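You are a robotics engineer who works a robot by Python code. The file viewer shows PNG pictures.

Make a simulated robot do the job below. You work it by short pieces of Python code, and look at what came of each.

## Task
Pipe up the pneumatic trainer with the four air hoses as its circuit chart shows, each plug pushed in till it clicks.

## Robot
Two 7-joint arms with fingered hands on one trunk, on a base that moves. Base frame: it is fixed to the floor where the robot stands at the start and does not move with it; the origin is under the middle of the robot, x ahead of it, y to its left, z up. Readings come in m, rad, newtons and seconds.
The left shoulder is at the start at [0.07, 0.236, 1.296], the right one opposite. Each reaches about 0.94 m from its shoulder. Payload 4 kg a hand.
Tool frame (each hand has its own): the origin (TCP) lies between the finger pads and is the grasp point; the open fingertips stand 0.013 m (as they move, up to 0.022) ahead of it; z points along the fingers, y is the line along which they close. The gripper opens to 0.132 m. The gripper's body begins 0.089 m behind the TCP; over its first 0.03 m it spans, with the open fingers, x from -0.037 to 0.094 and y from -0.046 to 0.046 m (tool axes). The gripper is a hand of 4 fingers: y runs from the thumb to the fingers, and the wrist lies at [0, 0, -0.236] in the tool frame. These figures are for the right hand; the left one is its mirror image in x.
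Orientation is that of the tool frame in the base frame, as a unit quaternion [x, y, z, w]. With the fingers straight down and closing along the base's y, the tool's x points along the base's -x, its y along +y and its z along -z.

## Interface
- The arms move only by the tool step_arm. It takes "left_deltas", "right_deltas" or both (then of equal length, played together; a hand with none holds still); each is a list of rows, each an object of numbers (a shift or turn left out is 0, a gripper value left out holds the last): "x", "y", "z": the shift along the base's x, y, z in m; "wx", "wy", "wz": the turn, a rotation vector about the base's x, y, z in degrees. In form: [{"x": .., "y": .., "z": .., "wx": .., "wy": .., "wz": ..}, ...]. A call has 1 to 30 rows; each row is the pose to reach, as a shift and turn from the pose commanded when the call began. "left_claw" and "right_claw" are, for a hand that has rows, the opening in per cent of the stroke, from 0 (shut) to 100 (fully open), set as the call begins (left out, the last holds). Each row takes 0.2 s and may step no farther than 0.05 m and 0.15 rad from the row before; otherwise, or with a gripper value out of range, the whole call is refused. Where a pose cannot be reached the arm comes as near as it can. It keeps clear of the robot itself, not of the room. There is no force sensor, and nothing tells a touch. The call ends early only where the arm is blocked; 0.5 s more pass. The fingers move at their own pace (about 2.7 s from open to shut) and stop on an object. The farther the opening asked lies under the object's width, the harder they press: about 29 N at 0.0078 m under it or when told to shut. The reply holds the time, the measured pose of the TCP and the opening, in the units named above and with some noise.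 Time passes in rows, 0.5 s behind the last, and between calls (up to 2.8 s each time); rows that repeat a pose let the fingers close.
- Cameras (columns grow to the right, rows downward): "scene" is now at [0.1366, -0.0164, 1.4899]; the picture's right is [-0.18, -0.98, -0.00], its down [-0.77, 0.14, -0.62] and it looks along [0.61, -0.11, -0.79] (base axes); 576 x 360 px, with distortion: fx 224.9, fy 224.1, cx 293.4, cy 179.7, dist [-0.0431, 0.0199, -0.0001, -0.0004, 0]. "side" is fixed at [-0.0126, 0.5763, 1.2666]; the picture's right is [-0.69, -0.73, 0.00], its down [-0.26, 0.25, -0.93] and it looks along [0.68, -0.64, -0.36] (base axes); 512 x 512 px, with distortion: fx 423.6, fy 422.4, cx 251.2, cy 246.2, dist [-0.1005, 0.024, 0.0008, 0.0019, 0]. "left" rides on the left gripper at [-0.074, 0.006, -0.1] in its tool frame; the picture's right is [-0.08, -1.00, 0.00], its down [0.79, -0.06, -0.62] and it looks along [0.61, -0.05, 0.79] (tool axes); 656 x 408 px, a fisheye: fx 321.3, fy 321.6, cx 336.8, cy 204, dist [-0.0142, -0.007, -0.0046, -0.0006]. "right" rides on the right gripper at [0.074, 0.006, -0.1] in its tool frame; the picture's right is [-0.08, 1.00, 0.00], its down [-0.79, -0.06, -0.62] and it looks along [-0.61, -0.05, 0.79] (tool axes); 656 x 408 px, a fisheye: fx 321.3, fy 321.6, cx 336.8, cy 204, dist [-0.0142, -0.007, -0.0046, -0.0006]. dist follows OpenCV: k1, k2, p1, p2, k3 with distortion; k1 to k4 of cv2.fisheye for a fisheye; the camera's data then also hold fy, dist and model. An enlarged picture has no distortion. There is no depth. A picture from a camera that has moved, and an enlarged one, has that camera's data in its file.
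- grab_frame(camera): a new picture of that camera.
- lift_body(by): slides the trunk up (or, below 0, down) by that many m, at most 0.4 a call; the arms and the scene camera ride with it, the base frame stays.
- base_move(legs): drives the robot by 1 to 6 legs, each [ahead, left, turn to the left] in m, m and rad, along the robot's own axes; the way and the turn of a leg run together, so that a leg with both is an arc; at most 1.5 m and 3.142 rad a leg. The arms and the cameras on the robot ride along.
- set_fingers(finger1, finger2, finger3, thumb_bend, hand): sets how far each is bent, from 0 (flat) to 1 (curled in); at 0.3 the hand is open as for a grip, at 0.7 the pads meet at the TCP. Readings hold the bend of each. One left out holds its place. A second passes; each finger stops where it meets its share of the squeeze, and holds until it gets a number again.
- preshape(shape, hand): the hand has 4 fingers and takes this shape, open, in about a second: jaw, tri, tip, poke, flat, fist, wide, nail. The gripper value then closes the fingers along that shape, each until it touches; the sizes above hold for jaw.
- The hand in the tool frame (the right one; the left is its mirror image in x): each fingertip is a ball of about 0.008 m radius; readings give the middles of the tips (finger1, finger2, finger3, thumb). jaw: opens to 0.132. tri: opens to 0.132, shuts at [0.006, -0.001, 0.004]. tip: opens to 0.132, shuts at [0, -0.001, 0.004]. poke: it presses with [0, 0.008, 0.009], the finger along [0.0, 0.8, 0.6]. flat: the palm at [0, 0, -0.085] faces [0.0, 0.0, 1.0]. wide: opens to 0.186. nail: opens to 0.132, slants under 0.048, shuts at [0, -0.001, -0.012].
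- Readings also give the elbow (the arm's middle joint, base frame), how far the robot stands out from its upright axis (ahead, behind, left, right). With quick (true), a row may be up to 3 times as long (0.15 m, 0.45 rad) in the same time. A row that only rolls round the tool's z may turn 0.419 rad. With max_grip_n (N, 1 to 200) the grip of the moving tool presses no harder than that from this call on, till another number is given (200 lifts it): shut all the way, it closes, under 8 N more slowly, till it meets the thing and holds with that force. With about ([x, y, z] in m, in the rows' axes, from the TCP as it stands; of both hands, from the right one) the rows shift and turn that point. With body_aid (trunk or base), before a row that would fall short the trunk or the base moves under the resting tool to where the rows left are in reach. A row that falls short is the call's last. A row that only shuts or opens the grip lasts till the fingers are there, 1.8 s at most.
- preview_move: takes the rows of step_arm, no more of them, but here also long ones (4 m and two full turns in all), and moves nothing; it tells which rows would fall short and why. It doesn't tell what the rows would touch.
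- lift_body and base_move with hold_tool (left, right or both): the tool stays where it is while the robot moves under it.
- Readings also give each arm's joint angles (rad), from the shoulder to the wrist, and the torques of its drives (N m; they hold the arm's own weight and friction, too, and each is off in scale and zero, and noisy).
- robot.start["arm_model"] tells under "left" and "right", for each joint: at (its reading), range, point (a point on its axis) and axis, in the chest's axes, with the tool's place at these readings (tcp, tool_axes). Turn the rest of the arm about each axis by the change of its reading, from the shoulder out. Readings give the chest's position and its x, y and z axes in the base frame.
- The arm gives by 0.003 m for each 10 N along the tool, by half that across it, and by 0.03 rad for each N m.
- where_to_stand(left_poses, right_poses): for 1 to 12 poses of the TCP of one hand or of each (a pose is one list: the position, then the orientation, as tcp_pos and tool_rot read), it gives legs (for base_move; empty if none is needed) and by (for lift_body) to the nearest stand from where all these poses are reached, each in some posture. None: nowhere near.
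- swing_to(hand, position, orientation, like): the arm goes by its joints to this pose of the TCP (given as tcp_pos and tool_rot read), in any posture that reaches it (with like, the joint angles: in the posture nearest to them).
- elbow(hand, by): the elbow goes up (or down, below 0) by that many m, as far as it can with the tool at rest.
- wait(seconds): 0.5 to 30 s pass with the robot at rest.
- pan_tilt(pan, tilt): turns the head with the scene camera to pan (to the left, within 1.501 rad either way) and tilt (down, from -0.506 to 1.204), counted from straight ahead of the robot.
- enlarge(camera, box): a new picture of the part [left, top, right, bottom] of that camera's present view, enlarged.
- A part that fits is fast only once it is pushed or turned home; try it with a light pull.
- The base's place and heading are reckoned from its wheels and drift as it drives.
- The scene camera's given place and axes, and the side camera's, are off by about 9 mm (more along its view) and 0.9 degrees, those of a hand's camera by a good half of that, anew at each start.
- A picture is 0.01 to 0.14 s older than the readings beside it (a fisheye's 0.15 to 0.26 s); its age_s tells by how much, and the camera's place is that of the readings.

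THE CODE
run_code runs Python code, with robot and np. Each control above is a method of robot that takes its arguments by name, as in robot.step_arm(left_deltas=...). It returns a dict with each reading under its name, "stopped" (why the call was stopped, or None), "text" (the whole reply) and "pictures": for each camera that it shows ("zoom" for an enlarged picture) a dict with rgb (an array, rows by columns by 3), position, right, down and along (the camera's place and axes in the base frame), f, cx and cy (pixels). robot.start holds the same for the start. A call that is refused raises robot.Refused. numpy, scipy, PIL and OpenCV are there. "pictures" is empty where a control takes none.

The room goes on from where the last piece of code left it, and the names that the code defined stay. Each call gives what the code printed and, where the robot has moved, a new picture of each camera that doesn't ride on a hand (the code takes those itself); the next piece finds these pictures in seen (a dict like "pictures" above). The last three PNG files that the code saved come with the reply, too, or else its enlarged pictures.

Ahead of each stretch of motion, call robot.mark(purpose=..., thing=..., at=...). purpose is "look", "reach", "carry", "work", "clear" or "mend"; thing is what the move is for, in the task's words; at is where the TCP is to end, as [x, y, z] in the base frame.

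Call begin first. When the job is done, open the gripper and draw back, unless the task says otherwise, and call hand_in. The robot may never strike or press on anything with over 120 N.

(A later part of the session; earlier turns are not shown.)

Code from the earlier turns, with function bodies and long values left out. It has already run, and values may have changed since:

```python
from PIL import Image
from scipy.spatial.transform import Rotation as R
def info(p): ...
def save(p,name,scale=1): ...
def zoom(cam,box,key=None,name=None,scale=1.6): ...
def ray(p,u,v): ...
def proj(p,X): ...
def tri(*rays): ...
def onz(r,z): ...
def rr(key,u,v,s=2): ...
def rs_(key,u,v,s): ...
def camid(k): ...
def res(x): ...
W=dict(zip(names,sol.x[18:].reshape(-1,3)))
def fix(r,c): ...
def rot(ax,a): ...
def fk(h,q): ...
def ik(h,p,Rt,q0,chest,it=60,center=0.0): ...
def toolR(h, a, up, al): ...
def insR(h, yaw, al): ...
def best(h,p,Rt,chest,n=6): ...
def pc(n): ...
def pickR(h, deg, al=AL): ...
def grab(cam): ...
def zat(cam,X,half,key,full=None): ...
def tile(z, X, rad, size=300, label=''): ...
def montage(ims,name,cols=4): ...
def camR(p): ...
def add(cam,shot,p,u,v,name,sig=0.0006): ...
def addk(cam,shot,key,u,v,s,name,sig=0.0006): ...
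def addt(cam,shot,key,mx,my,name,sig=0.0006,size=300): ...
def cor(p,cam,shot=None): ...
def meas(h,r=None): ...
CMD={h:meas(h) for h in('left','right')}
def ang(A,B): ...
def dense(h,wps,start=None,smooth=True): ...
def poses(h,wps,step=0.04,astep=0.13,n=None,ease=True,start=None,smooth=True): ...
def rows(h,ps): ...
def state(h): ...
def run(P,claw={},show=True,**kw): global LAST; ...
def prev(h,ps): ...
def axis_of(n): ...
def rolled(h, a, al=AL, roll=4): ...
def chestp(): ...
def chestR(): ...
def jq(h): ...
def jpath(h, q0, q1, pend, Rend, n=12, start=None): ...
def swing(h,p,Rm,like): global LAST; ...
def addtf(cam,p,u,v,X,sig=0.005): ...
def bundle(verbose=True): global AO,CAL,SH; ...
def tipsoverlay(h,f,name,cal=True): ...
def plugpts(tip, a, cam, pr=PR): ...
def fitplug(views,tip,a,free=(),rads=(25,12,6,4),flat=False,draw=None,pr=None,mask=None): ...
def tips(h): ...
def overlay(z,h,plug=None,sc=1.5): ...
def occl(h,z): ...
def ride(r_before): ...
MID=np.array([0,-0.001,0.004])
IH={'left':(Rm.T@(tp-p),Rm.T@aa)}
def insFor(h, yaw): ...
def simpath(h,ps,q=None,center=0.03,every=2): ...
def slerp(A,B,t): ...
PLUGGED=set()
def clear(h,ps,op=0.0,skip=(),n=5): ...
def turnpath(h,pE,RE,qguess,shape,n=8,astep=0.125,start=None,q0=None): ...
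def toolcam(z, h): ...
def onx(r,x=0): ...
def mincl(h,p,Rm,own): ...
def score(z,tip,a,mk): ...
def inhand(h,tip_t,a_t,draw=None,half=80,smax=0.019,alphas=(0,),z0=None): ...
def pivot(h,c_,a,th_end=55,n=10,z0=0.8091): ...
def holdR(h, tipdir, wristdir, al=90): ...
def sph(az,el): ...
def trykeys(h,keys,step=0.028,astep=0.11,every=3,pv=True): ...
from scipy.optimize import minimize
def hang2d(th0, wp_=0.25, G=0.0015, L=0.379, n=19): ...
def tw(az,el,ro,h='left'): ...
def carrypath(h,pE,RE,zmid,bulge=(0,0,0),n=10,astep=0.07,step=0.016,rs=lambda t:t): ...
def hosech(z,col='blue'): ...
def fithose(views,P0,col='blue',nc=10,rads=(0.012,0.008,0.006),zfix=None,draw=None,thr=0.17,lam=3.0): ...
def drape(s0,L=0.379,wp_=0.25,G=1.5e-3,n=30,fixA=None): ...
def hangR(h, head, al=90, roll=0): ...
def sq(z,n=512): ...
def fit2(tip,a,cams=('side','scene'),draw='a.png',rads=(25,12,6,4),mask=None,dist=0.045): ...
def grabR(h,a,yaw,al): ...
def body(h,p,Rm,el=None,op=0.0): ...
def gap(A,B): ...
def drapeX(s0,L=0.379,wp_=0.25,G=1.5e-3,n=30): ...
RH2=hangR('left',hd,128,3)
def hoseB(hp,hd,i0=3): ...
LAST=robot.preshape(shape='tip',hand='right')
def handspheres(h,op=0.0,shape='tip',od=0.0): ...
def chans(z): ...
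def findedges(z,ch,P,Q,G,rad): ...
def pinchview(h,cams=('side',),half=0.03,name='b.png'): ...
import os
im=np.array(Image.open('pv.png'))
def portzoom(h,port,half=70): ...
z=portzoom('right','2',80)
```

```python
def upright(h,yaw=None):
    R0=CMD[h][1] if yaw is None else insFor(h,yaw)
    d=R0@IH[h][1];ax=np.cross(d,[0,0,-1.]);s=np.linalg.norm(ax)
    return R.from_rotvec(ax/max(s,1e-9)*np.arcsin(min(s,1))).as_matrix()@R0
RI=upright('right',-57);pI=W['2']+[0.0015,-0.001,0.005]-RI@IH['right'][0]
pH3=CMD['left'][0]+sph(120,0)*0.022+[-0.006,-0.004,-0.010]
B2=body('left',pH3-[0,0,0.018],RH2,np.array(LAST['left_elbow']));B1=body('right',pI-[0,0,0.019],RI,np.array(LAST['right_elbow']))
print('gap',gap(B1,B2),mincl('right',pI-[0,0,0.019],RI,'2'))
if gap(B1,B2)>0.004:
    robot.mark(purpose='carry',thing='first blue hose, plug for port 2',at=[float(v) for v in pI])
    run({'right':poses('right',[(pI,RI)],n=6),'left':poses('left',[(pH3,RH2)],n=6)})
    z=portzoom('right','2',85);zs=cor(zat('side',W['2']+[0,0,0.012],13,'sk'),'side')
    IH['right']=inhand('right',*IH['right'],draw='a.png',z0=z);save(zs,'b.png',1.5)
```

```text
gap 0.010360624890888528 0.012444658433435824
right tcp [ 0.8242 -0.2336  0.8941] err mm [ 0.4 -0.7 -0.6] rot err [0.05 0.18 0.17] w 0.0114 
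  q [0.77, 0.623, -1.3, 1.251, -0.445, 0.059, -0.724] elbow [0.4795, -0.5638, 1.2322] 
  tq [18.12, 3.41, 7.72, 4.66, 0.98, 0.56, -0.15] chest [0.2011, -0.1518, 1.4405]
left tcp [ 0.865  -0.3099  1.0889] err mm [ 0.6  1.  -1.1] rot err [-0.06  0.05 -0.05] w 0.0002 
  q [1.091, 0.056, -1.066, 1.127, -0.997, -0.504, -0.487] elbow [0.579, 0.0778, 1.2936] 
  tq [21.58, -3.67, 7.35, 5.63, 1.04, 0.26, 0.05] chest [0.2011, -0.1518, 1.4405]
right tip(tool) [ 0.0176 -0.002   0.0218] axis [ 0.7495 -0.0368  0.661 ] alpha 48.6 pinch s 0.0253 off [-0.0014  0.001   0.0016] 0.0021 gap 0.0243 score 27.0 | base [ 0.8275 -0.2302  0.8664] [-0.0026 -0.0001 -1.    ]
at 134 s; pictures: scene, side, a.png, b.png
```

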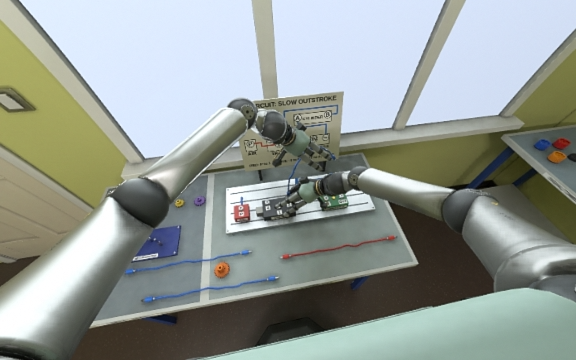

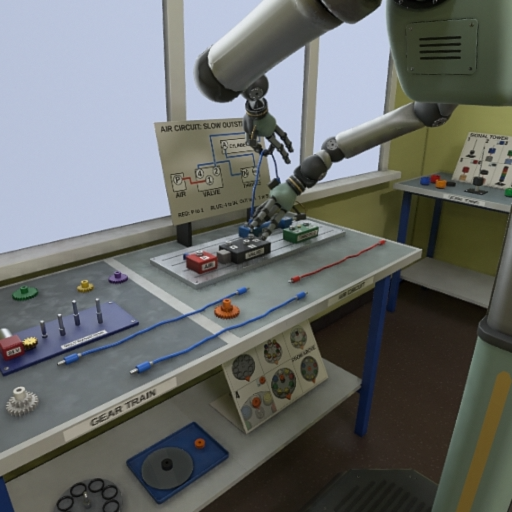

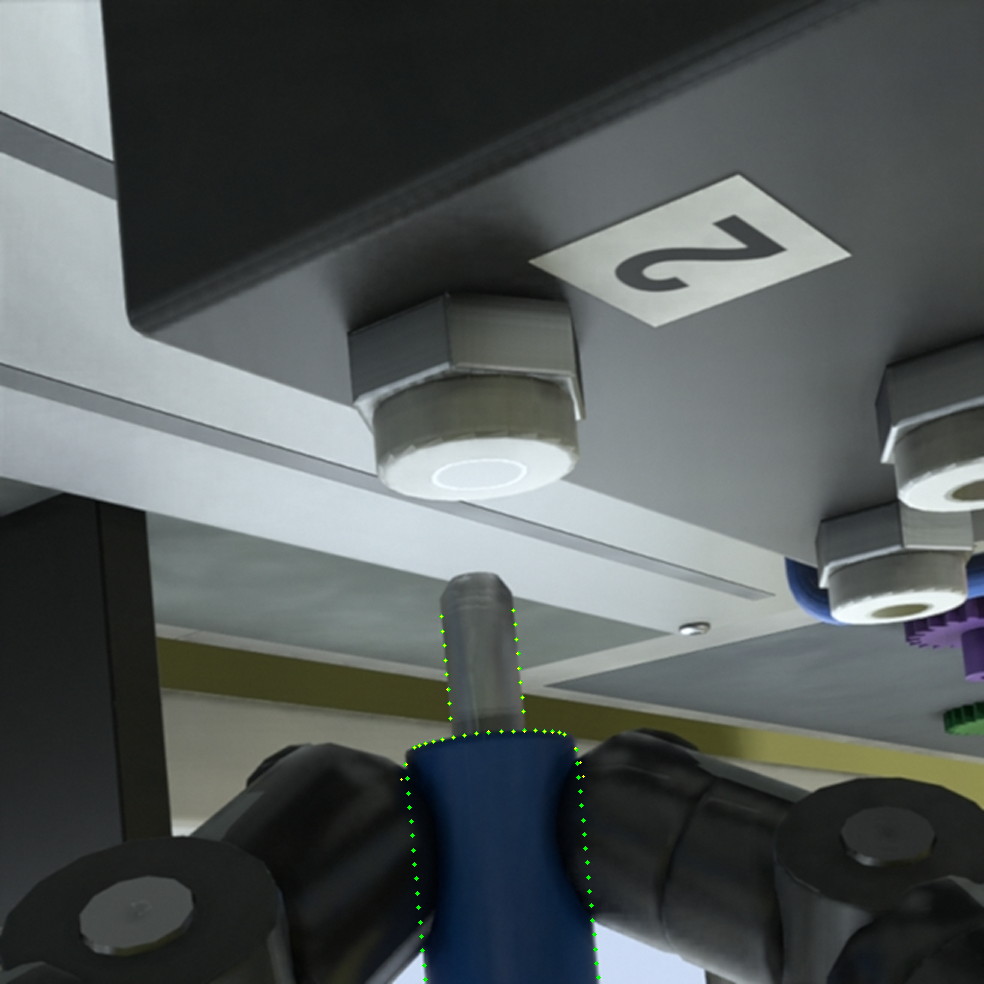

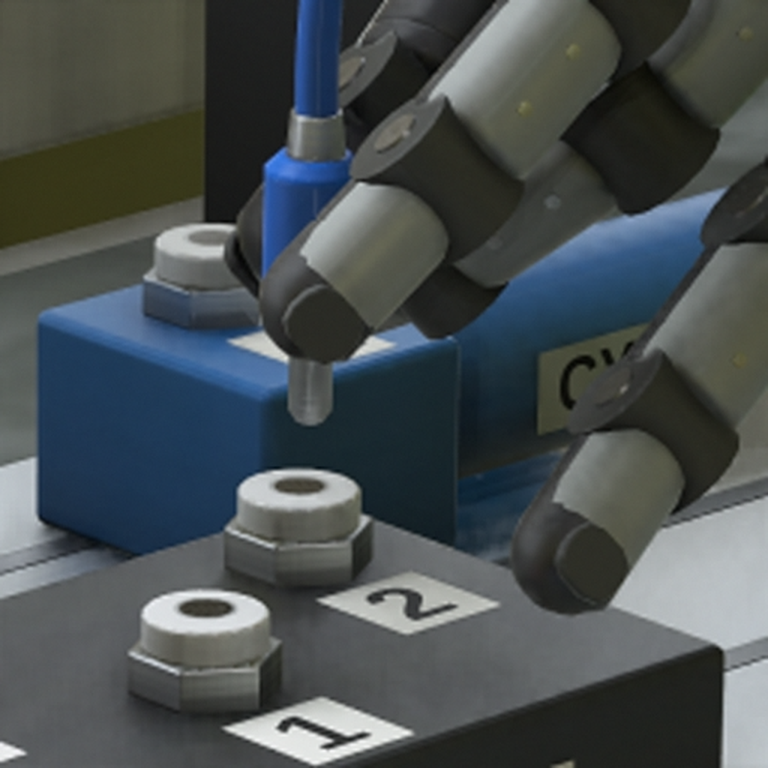

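```python
def offs(X,*views):
    # views: (picture, tip px, port px, scale): port minus tip in base axes
    A=[];b=[]
    for z,ut,up,s in views:
        r1=ray(z,(ut[0]+.5)/s-.5,(ut[1]+.5)/s-.5);r2=ray(z,(up[0]+.5)/s-.5,(up[1]+.5)/s-.5)
        D=np.linalg.norm(X-r1[0]);T_=r1[0]+r1[1]*D;M=np.eye(3)-np.outer(r2[1],r2[1])
        A.append(M);b.append(M@(r1[0]-T_))
    A=np.vstack(A);b=np.concatenate(b);d=np.linalg.lstsq(A,b,rcond=None)[0]
    print('port-tip mm',(d*1e3).round(2),'res',np.abs(A@d-b).max().round(4));return d
d=offs(W['2']+[0,0,0.008],(cor(z,'right'),(474,578),(479,474),1.5),(zs,(310,421),(299,485),1.5))
p_,R_=meas('right');print(p_+R_@IH['right'][0]+d,W['2'])
```

```text
port-tip mm [-0.03  1.9  -8.93] res 0.0001
[ 0.8275 -0.2283  0.8575] [ 0.8254 -0.2289  0.8621]
at 134 s; pictures: none, as the robot has not moved
```

```python
p0,R0=CMD['right'];pM=p0+d;pL0=CMD['left'][0].copy()   # pM: TCP with the tip at the mouth
robot.mark(purpose='work',thing='first blue hose, plug into port 2',at=[float(v) for v in pM-[0,0,0.016]])
hs=[0.005,0.002,0.0,-0.002,-0.004,-0.0055,-0.007]
run({'right':[(pM+[0,0,h_],R0) for h_ in hs],'left':[(pL0+[0,0,(h_-0.009)*0.8],RH2) for h_ in hs]});tips('right')
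z=portzoom('right','2',85);zs=cor(zat('side',W['2']+[0,0,0.012],13,'sk'),'side')
save(z,'a.png',1.5);save(zs,'b.png',1.5)
```

```text
right tcp [ 0.8234 -0.2298  0.8802] err mm [-0.3  1.2  1.4] rot err [ 0.32 -0.09  0.19] w 0.0114 
  q [0.759, 0.593, -1.309, 1.197, -0.424, 0.08, -0.745] elbow [0.4811, -0.5547, 1.2246] 
  tq [15.62, 3.34, 5.76, 4.67, 0.43, 0.03, -0.19] chest [0.1996, -0.1496, 1.4401]
left tcp [ 0.8644 -0.3097  1.0767] err mm [-0.   1.2 -0.5] rot err [-0.13  0.01  0.12] w 0.0002 
  q [1.077, 0.056, -1.079, 1.115, -0.969, -0.497, -0.51] elbow [0.5786, 0.0771, 1.2889] 
  tq [20.56, -2.88, 7.31, 6.1, 1.2, 0.21, 0.07] chest [0.1996, -0.1496, 1.4401]
tool [[0.0227, 0.084, 0.0019], [0.0, 0.0101, 0.0047], [-0.0227, 0.0783, 0.0041], [-0.0005, -0.0142, 0.0023]] [0.18, 0.69, 0.26, 0.66]
base [[0.7449, -0.1953, 0.865], [0.8167, -0.2213, 0.8775], [0.7678, -0.1726, 0.8975], [0.8364, -0.2357, 0.8785]]
at 137 s; pictures: scene, side, a.png, b.png
```

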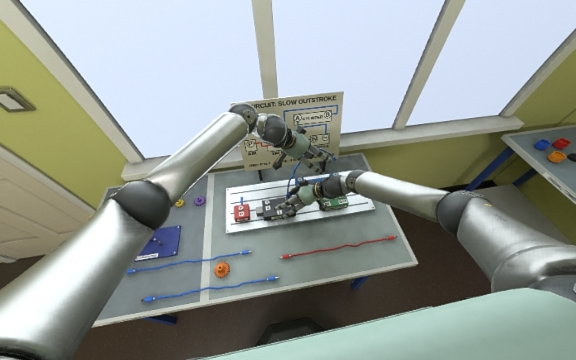

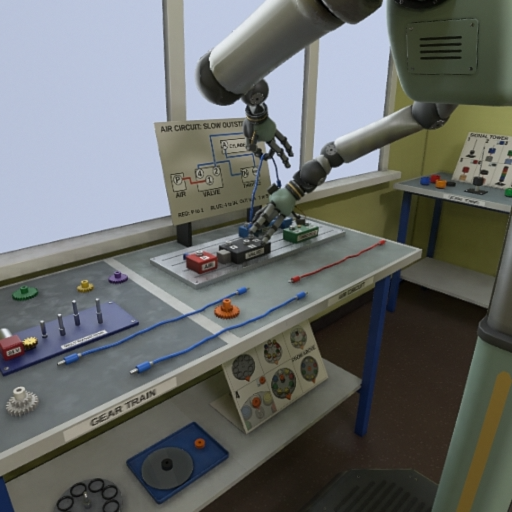

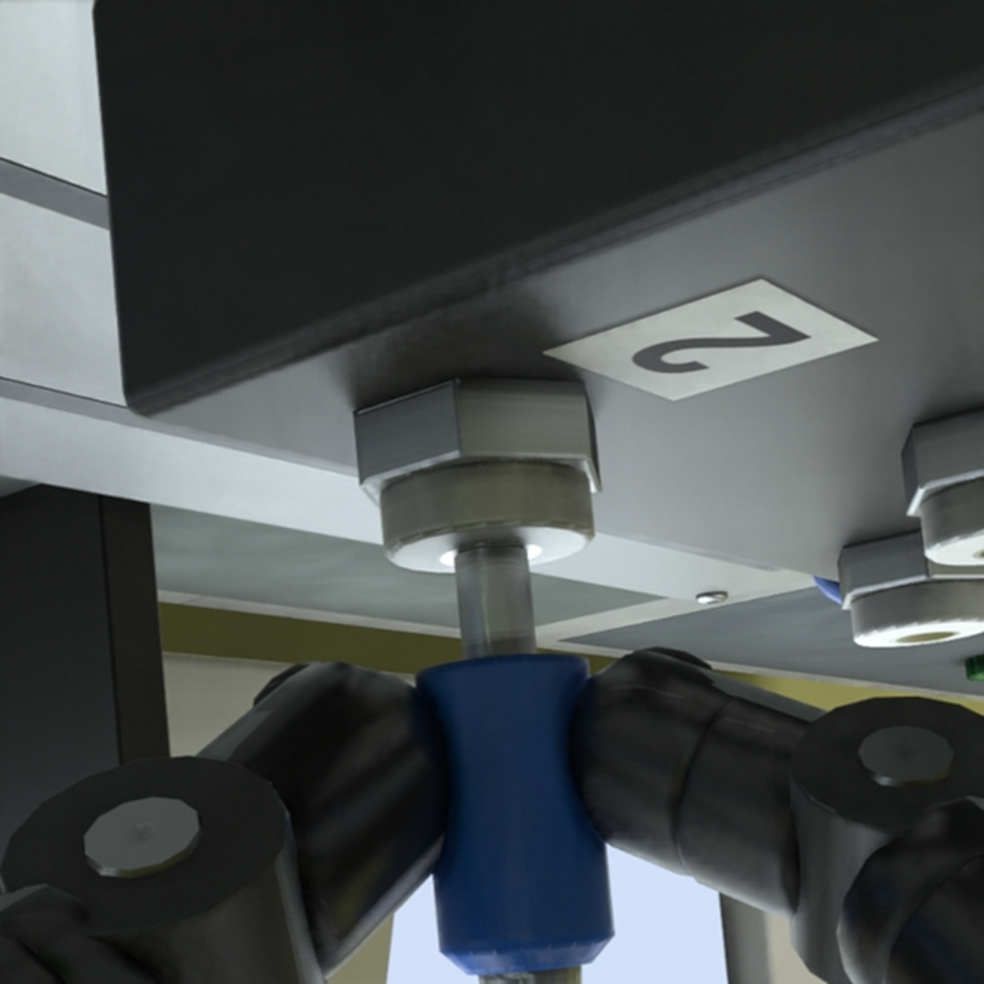

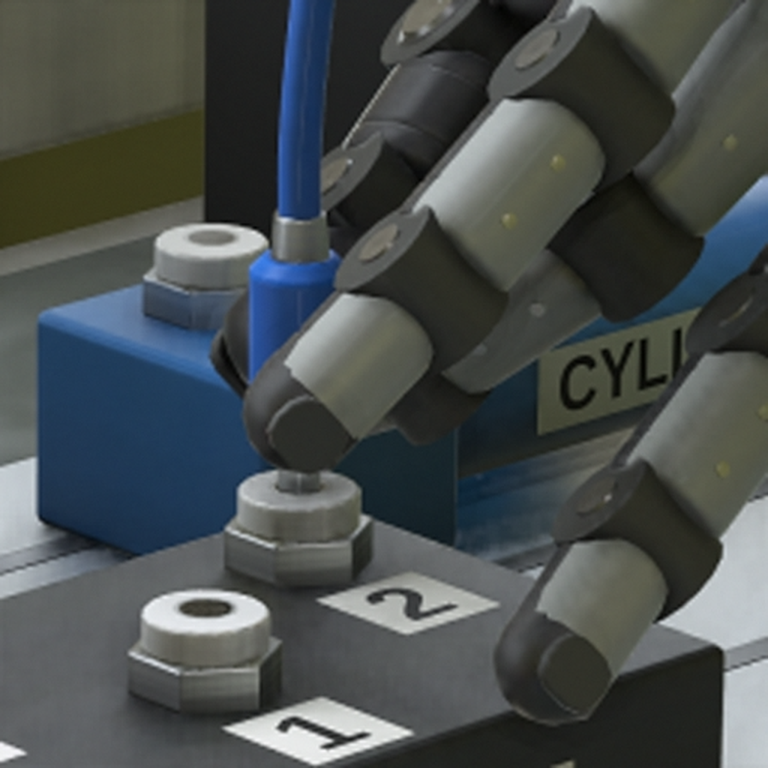

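```python
hs=[-0.009,-0.011,-0.013,-0.015,-0.0165,-0.018]
run({'right':[(pM+[0,0,h_],R0) for h_ in hs],'left':[(pL0+[0,0,(h_-0.009)*0.8],RH2) for h_ in hs]});tips('right')
z=zoom('right',[240,70,440,270],'pz');zs=cor(zat('side',W['2']+[0,0,0.012],13,'sk'),'side')
save(z,'a.png',1.5);save(zs,'b.png',1.5)
```

```text
right tcp [ 0.8246 -0.2299  0.8738] err mm [0.9 1.1 6. ] rot err [ 0.53 -0.38  0.08] w 0.0118 
  q [0.756, 0.576, -1.312, 1.161, -0.415, 0.099, -0.759] elbow [0.4808, -0.5477, 1.2247] 
  tq [12.29, 3.38, 2.42, 2.5, -0.49, -0.99, -0.06] chest [0.1966, -0.1502, 1.4416]
left tcp [ 0.8629 -0.3107  1.0687] err mm [-1.5  0.2  0.3] rot err [-0.05 -0.08  0.1 ] w 0.0002 
  q [1.07, 0.049, -1.091, 1.089, -0.942, -0.487, -0.534] elbow [0.576, 0.0757, 1.2876] 
  tq [21.35, -4.14, 7.42, 5.76, 1.05, 0.34, 0.01] chest [0.1966, -0.1502, 1.4416]
tool [[0.0227, 0.084, 0.0019], [0.0, 0.0101, 0.0047], [-0.0227, 0.0783, 0.0041], [-0.0005, -0.0142, 0.0023]] [0.18, 0.69, 0.26, 0.66]
base [[0.7463, -0.1952, 0.8583], [0.818, -0.2214, 0.8711], [0.7691, -0.1726, 0.8911], [0.8376, -0.2359, 0.8722]]
at 140 s; pictures: scene, side, a.png, b.png
```

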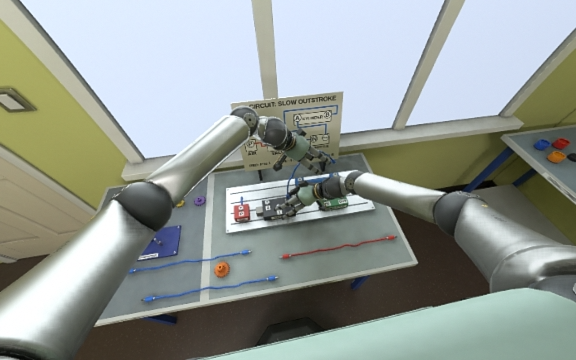

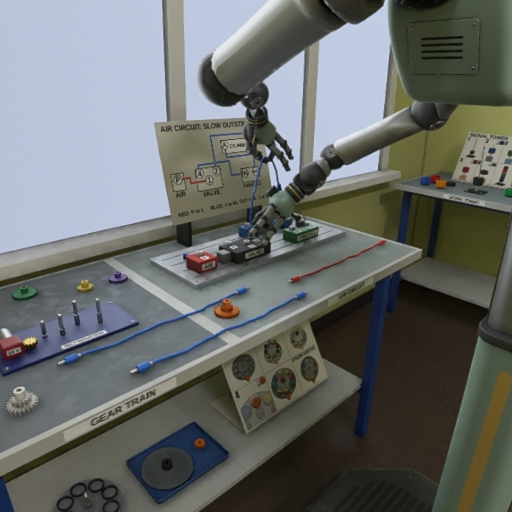

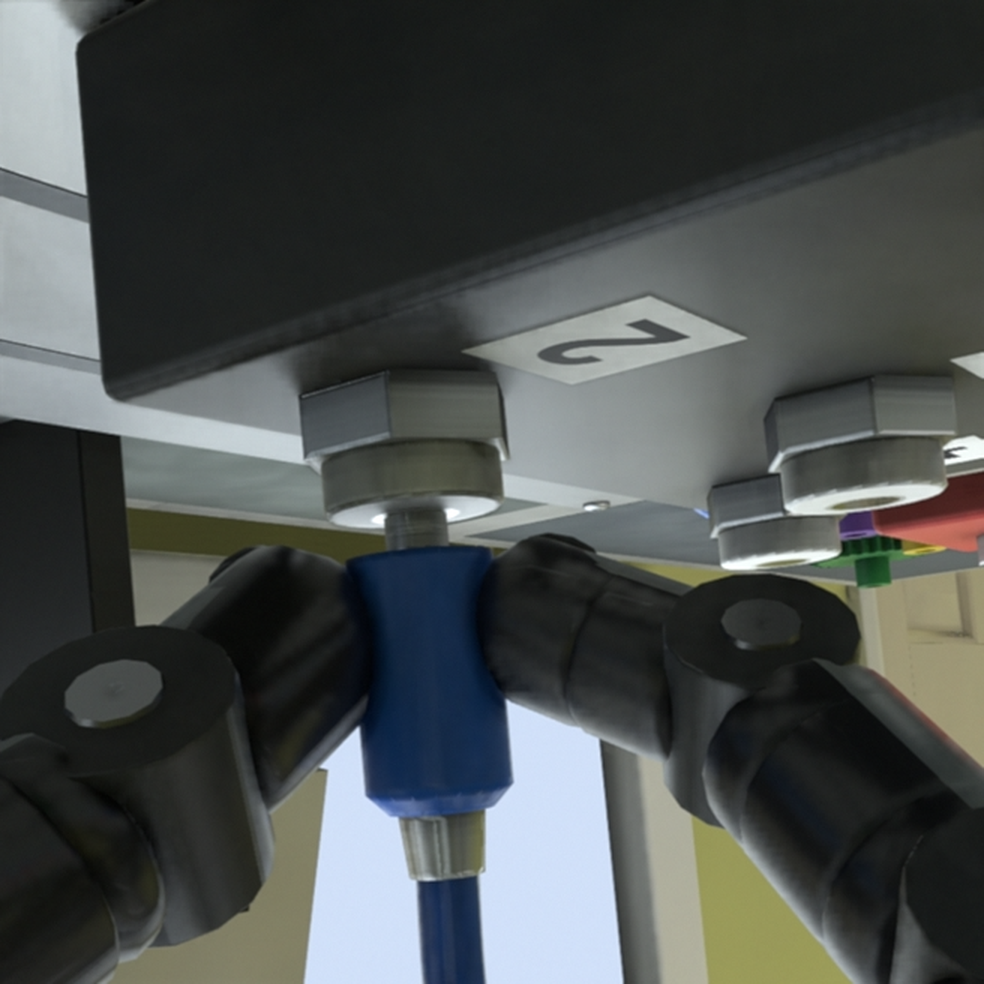

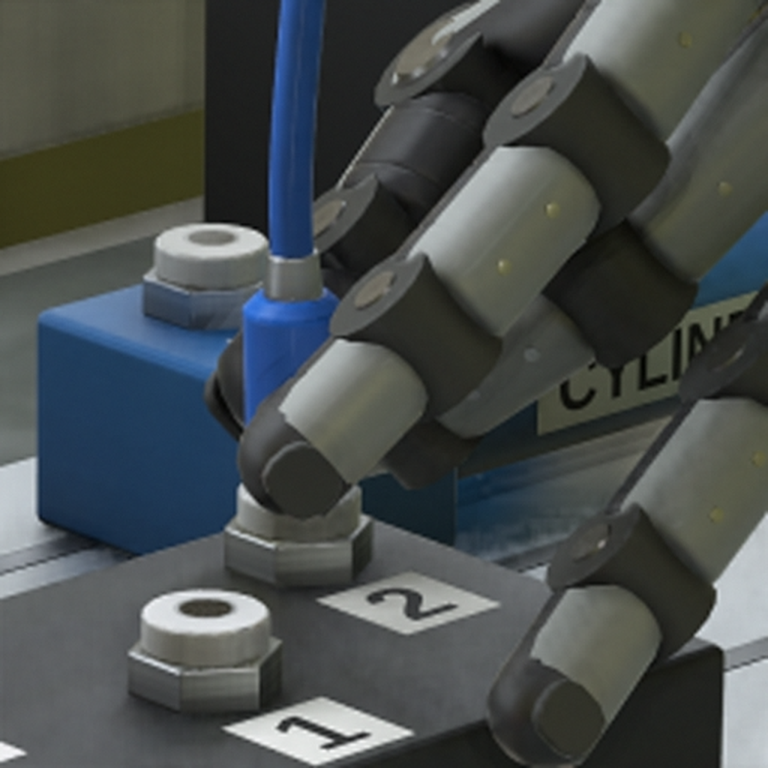

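```python
hs=[-0.020,-0.022,-0.0235]
run({'right':[(pM+[0,0,h_],R0) for h_ in hs]});tips('right')
z=zoom('right',[240,70,440,270],'pz');zs=cor(zat('side',W['2']+[0,0,0.012],13,'sk'),'side')
save(z,'a.png',1.5);save(zs,'b.png',1.5)
```

```text
right tcp [ 0.8241 -0.2311  0.8717] err mm [ 0.4 -0.1  9.4] rot err [ 0.53 -0.38  0.08] w 0.0117 
  q [0.752, 0.569, -1.314, 1.141, -0.408, 0.112, -0.768] elbow [0.4805, -0.5458, 1.2196] 
  tq [10.83, 4.16, 2.52, 0.69, -0.63, -1.39, -0.18] chest [0.1983, -0.1504, 1.4407]
tool [[0.0235, 0.0852, 0.0008], [0.0, 0.0101, 0.0047], [-0.0227, 0.0783, 0.0041], [-0.0005, -0.0142, 0.0023]] [0.18, 0.69, 0.26, 0.66]
base [[0.7441, -0.1969, 0.8564], [0.8175, -0.2226, 0.869], [0.7686, -0.1738, 0.889], [0.8371, -0.2371, 0.8701]]
at 142 s; pictures: scene, side, a.png, b.png
```

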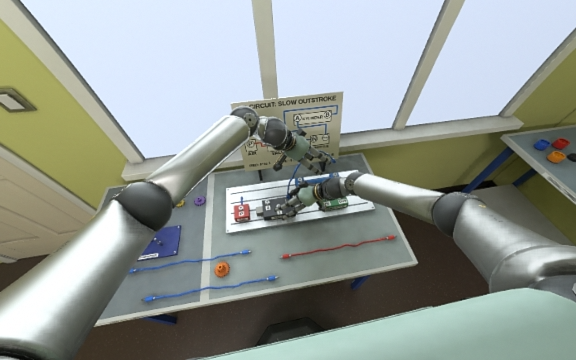

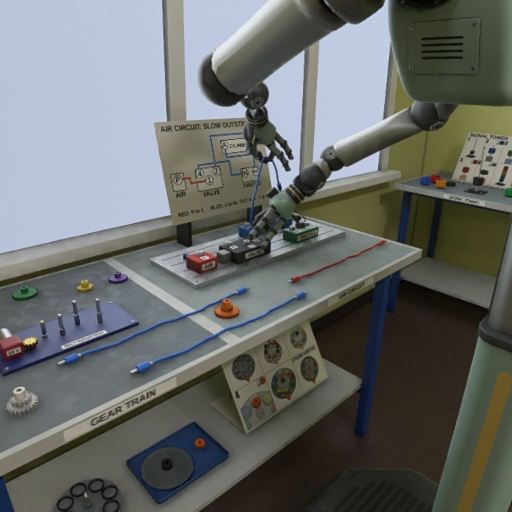

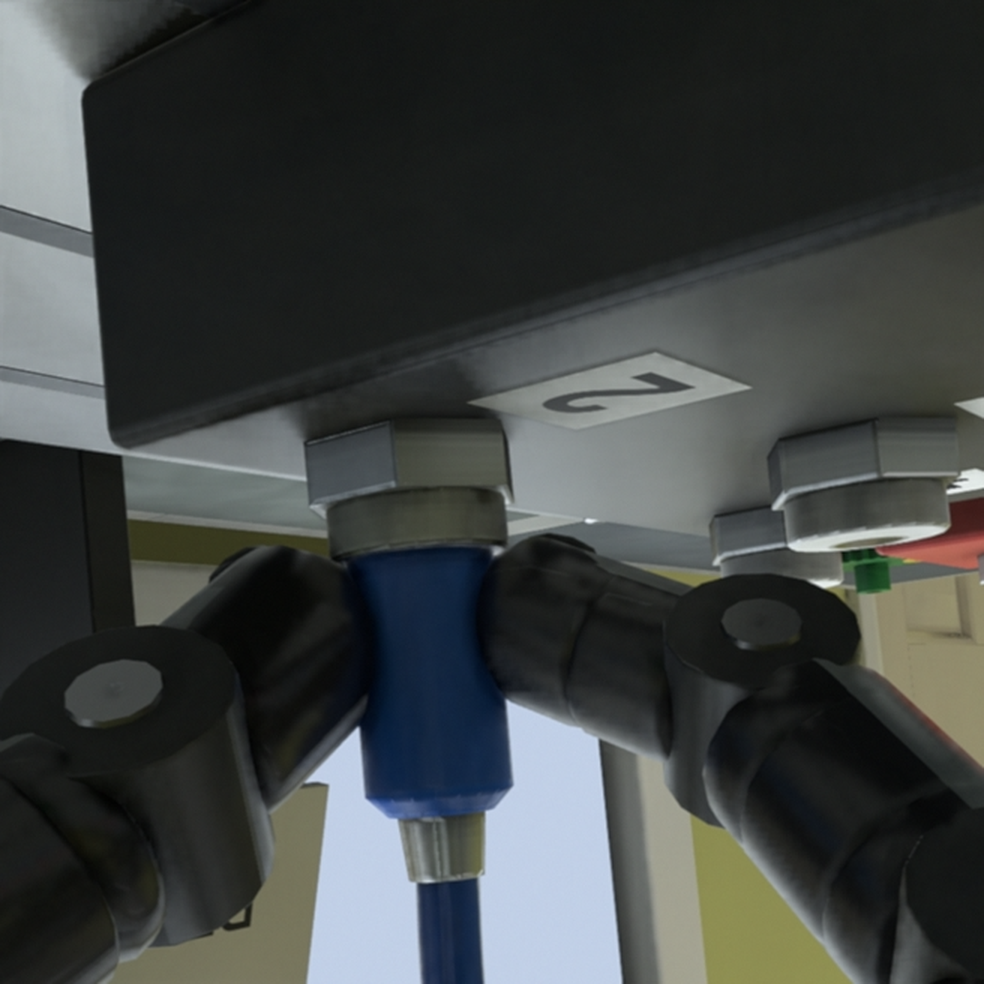

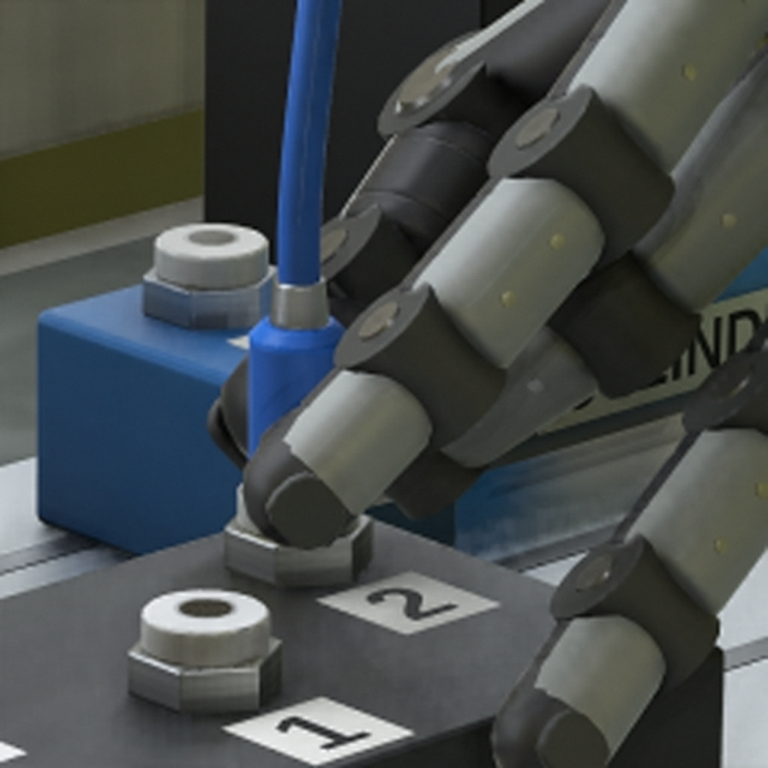

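```python
robot.mark(purpose='work',thing='light pull on the plug in port 2',at=[float(v) for v in pM-[0,0,0.009]])
hs=[-0.018,-0.013,-0.0105,-0.009]
run({'right':[(pM+[0,0,h_],R0) for h_ in hs]})
z=zoom('right',[240,70,440,270],'pz');save(z,'a.png',1.2)
```

```text
right tcp [ 0.8218 -0.2302  0.8731] err mm [-1.9  0.8 -3.7] rot err [0.02 0.34 0.06] w 0.0113 
  q [0.754, 0.583, -1.311, 1.18, -0.424, 0.084, -0.752] elbow [0.4807, -0.5511, 1.2228] 
  tq [23.97, 2.63, 11.32, 8.81, 2.57, 1.99, -0.14] chest [0.203, -0.1514, 1.4406]
at 144 s; pictures: scene, side, a.png
```

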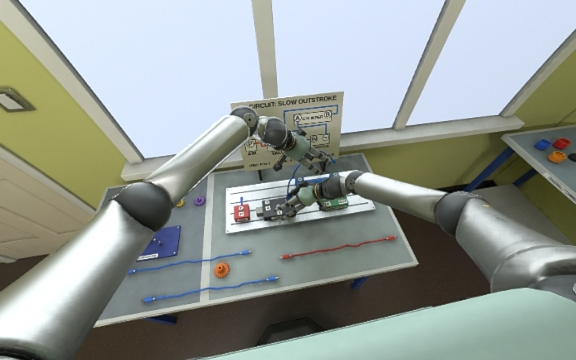

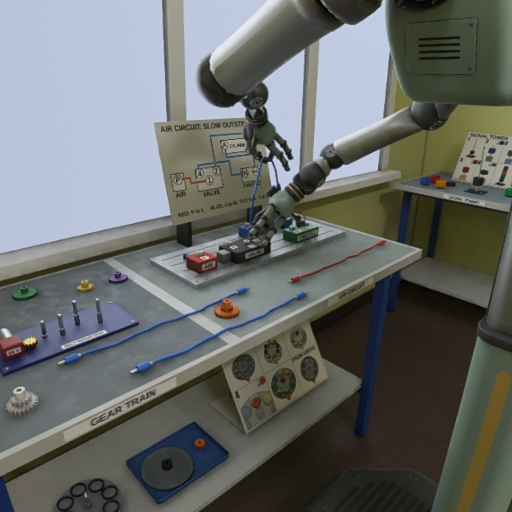

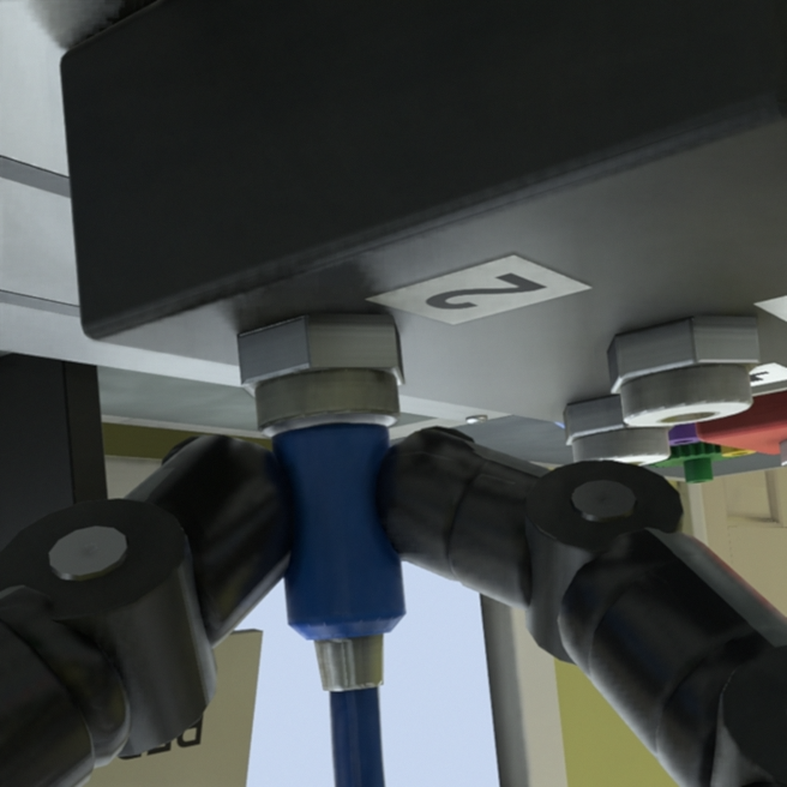

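```python
PLUGGED.add('2')
zs0=cor(zoom('side',[215,130,335,250]),'side');zc0=cor(zoom('scene',[275,135,365,215]),'scene')
save(zs0,'a.png',1.6);save(zc0,'b.png',1.6);save(grab('left'),'c.png',1.5)
```

```text
at 144 s; pictures: a.png, b.png, c.png
```

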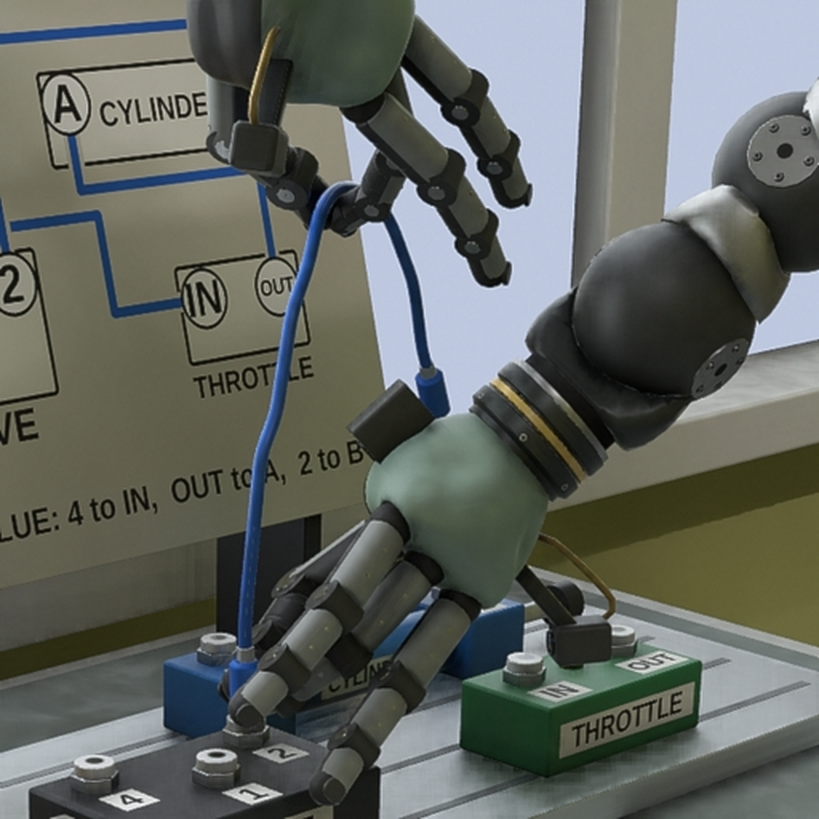

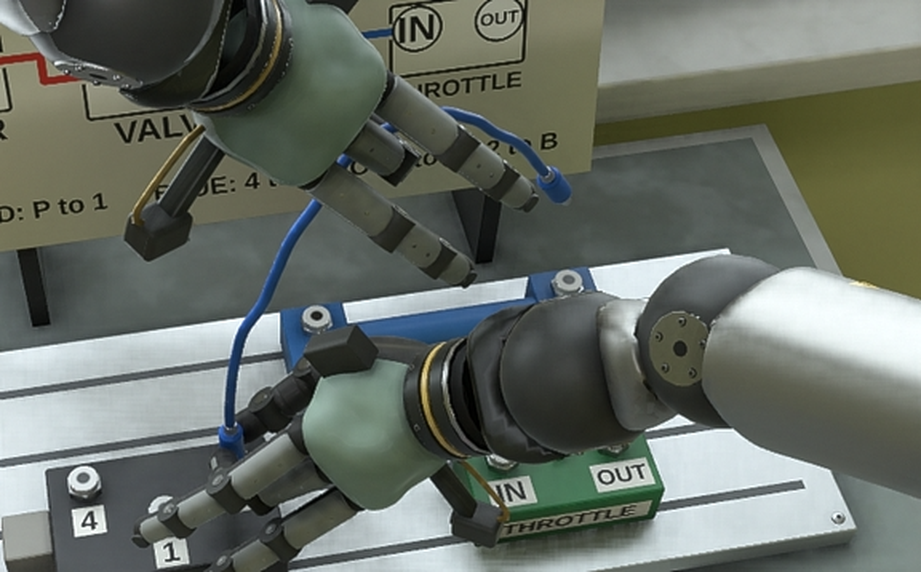

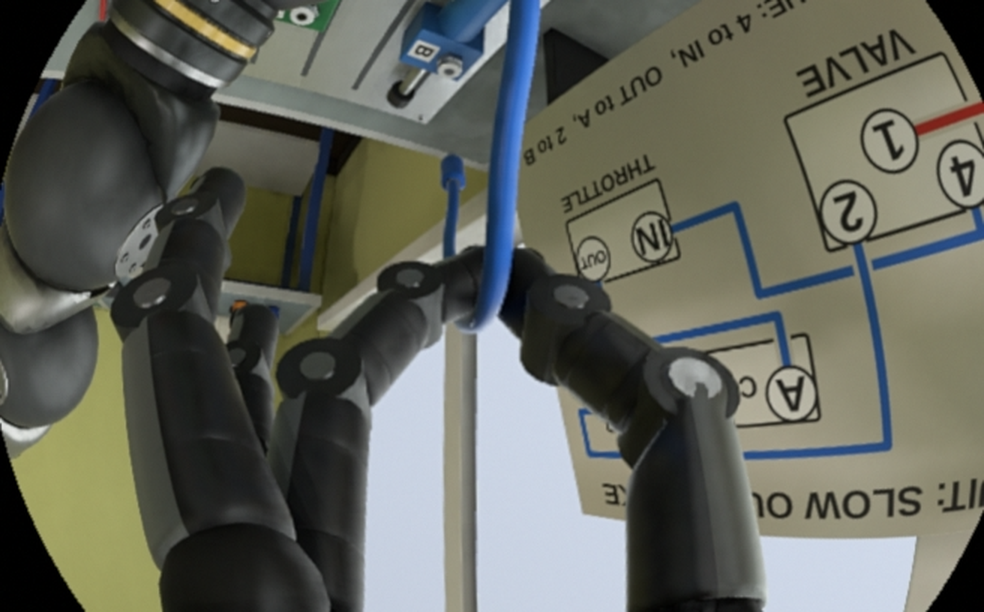

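```python
fB,e=tri(ray(zs0,429/1.6,369/1.6),ray(zc0,548/1.6,173/1.6));print('ferrule',fB,e)
def arch(hx,hz,s0=0.215,L=0.379,G=2.6e-3,wp_=0.25,n=24,endB=None):
    # first ferrule at (0,0) leaving straight up; hose point s0 at (hx,hz); returns shape, second tip and its angle
    ds=L/n;sn=np.arange(n+1)*ds
    def geo(th): return np.r_[0,np.cumsum(np.cos(th))]*ds,np.r_[0,np.cumsum(np.sin(th))]*ds
    def E(th):
        x,z=geo(th);t=np.r_[np.pi/2,th];k=np.ones(n);k[0]=2
        e=(0.5*G*k*np.diff(t)**2/ds).sum()+((z[1:]+z[:-1])/2).sum()*ds+wp_*(z[-1]+0.02*np.sin(th[-1]))
        if hx is not None: e+=300*((np.interp(s0,sn,x)-hx)**2+(np.interp(s0,sn,z)-hz)**2)
        if endB is not None: e+=300*((x[-1]-endB)**2+z[-1]**2)+G/ds*(th[-1]+np.pi/2)**2
        return e*100
    th=minimize(E,np.linspace(1.5,-1.4,n),method='BFGS',tol=1e-9).x;x,z=geo(th)
    return x,z,np.array([x[-1]+0.044*np.cos(th[-1]),z[-1]+0.044*np.sin(th[-1])]),np.degrees(-th[-1]),np.array([np.interp(s0,sn,x),np.interp(s0,sn,z)])
F2=W['2']+[0,0,0.030];hp=meas('left')[0]+[0,0,0.011]
print('ring',np.linalg.norm((hp-F2)[:2]),hp[2]-F2[2],'fer2',np.linalg.norm((fB-F2)[:2]),fB[2]-F2[2],'heads',np.degrees(np.arctan2(*(hp-F2)[1::-1])),np.degrees(np.arctan2(*(fB-hp)[1::-1])))
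for G in (1.5e-3,2.6e-3,3.5e-3):
    x,z,t_,a_,_=arch(0.09,0.188,G=G);print(G,x[-1].round(3),z[-1].round(3),round(a_))
for hx,hz in ((0.11,0.165),(0.12,0.155),(0.13,0.15),(0.125,0.16),(0.135,0.14),(0.14,0.145)):
    x,z,t_,a_,_=arch(hx,hz);print(hx,hz,'tip',t_.round(3),'z',(t_[1]+F2[2]).round(3),round(a_))
print(arch(None,None,endB=0.244)[4])
```

```text
ferrule [ 0.907  -0.4262  0.9728] [0.00019635613606817812, 0.00019635613606845012]
ring 0.09209987432049896 0.18626952780312978 fer2 0.21350778577447072 0.08065158004854633 heads -63.15359683711306 -70.85734621452484
0.0015 0.191 0.076 72
0.0026 0.219 0.106 55
0.0035 0.234 0.13 43
0.11 0.165 tip [0.245 0.02 ] z 0.912 62
0.12 0.155 tip [0.249 0.003] z 0.895 64
0.13 0.15 tip [ 0.26  -0.001] z 0.891 64
0.125 0.16 tip [0.263 0.018] z 0.91 61
0.135 0.14 tip [ 0.258 -0.019] z 0.873 66
0.14 0.145 tip [ 0.272 -0.004] z 0.888 63
[0.1476 0.1157]
at 144 s; pictures: none, as the robot has not moved
```

```python
for s0 in (0.205,0.21):
    x,z,t_,a_,_=arch(0.092,0.186,G=2.1e-3,s0=s0);print(s0,x[-1].round(3),z[-1].round(3),round(a_))
hx,hz=0.112,0.160
x,z,t_,a_,_=arch(hx,hz,G=2.1e-3,s0=0.207);print(t_,a_)
u_=sph(-69,0);tB=F2+u_*t_[0]+[0,0,t_[1]];aB=sph(-69,-a_);print(tB)
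RH3=hangR('left',111,128,12);pH4=F2+u_*hx+[0,0,hz-0.011]
q2,e,m,el2=ik('left',pH4,RH3,jq('left'),chestp(),center=0.15);print('H2',pH4,e,m)
HB=np.c_[F2+np.outer(x,u_)+np.outer(z,[0,0,1]),np.full(len(x),0.005)]
for yaw in (-45,-35,-25):
    RGr=grabR('right',aB,yaw,48);pGr=tB-aB*0.029-RGr@MID;q,e,m,el=ik('right',pGr,RGr,jq('right'),chestp(),center=0.15)
    RI=insR('right',yaw,48);pI=W['B']+[0,0,0.011]-RI@MID;qq,e,m2,el3=ik('right',pI,RI,q,chestp(),center=0.15)
    print(yaw,round(m,2),round(mincl('right',pGr,RGr,'B')*1e3),round(gap(body('right',pGr,RGr,el),body('left',pH4,RH3,el2))*1e3),'| ins',round(m2,2),round(mincl('right',pI,RI,'B')*1e3),round(gap(body('right',pI,RI,el3),body('left',pH4+[0.01,-0.025,-0.04],RH3,el2))*1e3))
RGr=grabR('right',aB,-38,48);pGr=tB-aB*0.029-RGr@MID
def wdir_(Rm): v=-Rm[:,2].copy();v[2]=0;return v/np.linalg.norm(v)
p0=pM-[0,0,0.013];pPre=pGr+wdir_(RGr)*0.045+[0,0,0.012]
psR=poses('right',[(p0+wdir_(R0)*0.04+[0,0,0.02],R0),(np.array([0.80,-0.40,0.925]),slerp(R0,RGr,0.5)),(pPre,RGr)],start=(p0,R0),step=0.03)
n=len(psR);psL=[CMD['left']]*4+poses('left',[(pH4,RH3)],n=n-4)
print(n,[round(gap(body('right',*a,op=0.01),body('left',*b))*1e3) for a,b in zip(psR,psL)],[round(gap(body('right',*a,op=0.01),HB[2:])*1e3) for a in psR]);clear('right',psR,skip=('port2',))
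```

```text
0.205 0.218 0.09 63
0.21 0.214 0.091 63
[ 0.2349 -0.0028] 69.32858142633255
[ 0.9096 -0.4482  0.8893]
H2 [ 0.8655 -0.3335  1.0411] 1.381322801099013e-05 0.4157424609900767
-45 1.07 27 43 | ins 0.52 13 65
-35 1.2 33 32 | ins 0.79 13 59
-25 1.16 23 21 | ins 0.96 12 45
10 [15, 3, -2, 12, 27, 35, 47, 45, 40, 39] [38, 42, 53, 70, 63, 59, 60, 49, 34, 31]
right clear: [('valve', 17, 'th', 0), ('portIN', 18, 'f1', 8), ('thr', 27, 'f1', 9), ('port1', 31, 'f2', 0), ('portOUT', 33, 'f1', 9)]
at 144 s; pictures: none, as the robot has not moved
```

```python
psR=poses('right',[(p0+[-0.032,-0.026,0.008],R0),(np.array([0.775,-0.33,0.905]),slerp(R0,RGr,0.2)),(np.array([0.81,-0.43,0.935]),slerp(R0,RGr,0.65)),(pPre,RGr)],start=(p0,R0),step=0.03)
n=len(psR);psL=[CMD['left']]*5+poses('left',[(pH4,RH3)],n=n-5)
g1=[round(gap(body('right',*a,op=0.01),body('left',*b))*1e3) for a,b in zip(psR,psL)];print(n,g1);clear('right',psR,skip=('port2',))
if min(g1)>6:
    robot.mark(purpose='clear',thing='plug in port 2',at=[float(v) for v in p0+[-0.032,-0.026,0.008]])
    run({'right':[(p0,R0)]*4},{'right':22},show=False);print(LAST['right_gripper_width'])
    robot.mark(purpose='reach',thing='first blue hose, plug for port B',at=[float(v) for v in pGr])
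    run({'right':psR,'left':psL})
    save(grab('right'),'c.png',1.5)
    zs0=cor(zoom('side',[215,130,335,250]),'side');zc0=cor(zoom('scene',[275,135,365,215]),'scene')
    save(zs0,'a.png',1.6);save(zc0,'b.png',1.6)
```

```text
11 [21, 21, 19, 27, 41, 50, 51, 55, 53, 44, 39]
right clear: [('valve', 12, 'th', 0), ('portIN', 19, 'f1', 10), ('port1', 27, 'f2', 0), ('thr', 27, 'f1', 10), ('portOUT', 33, 'f1', 10)]
0.0292
right tcp [ 0.8596 -0.4523  0.9302] err mm [-0.1 -0.  -0.7] rot err [ 0.22 -0.1   0.16] w 0.0283 
  q [0.7, 0.949, -1.243, 1.487, -0.236, -0.321, -0.782] elbow [0.4174, -0.6503, 1.2741] 
  tq [14.57, 9.35, 8.23, 4.74, 1.5, 0.03, -0.21] chest [0.2006, -0.1522, 1.4412]
left tcp [ 0.8659 -0.3328  1.0418] err mm [0.4 0.7 0.7] rot err [-0.19 -0.01  0.05] w 0.0002 
  q [1.072, 0.017, -1.211, 1.038, -0.801, -0.442, -0.752] elbow [0.5752, 0.0637, 1.2839] 
  tq [20.6, -3.53, 7.06, 5.49, 1.08, 0.24, 0.04] chest [0.2006, -0.1522, 1.4412]
at 150 s; pictures: scene, side, c.png, a.png, b.png
```

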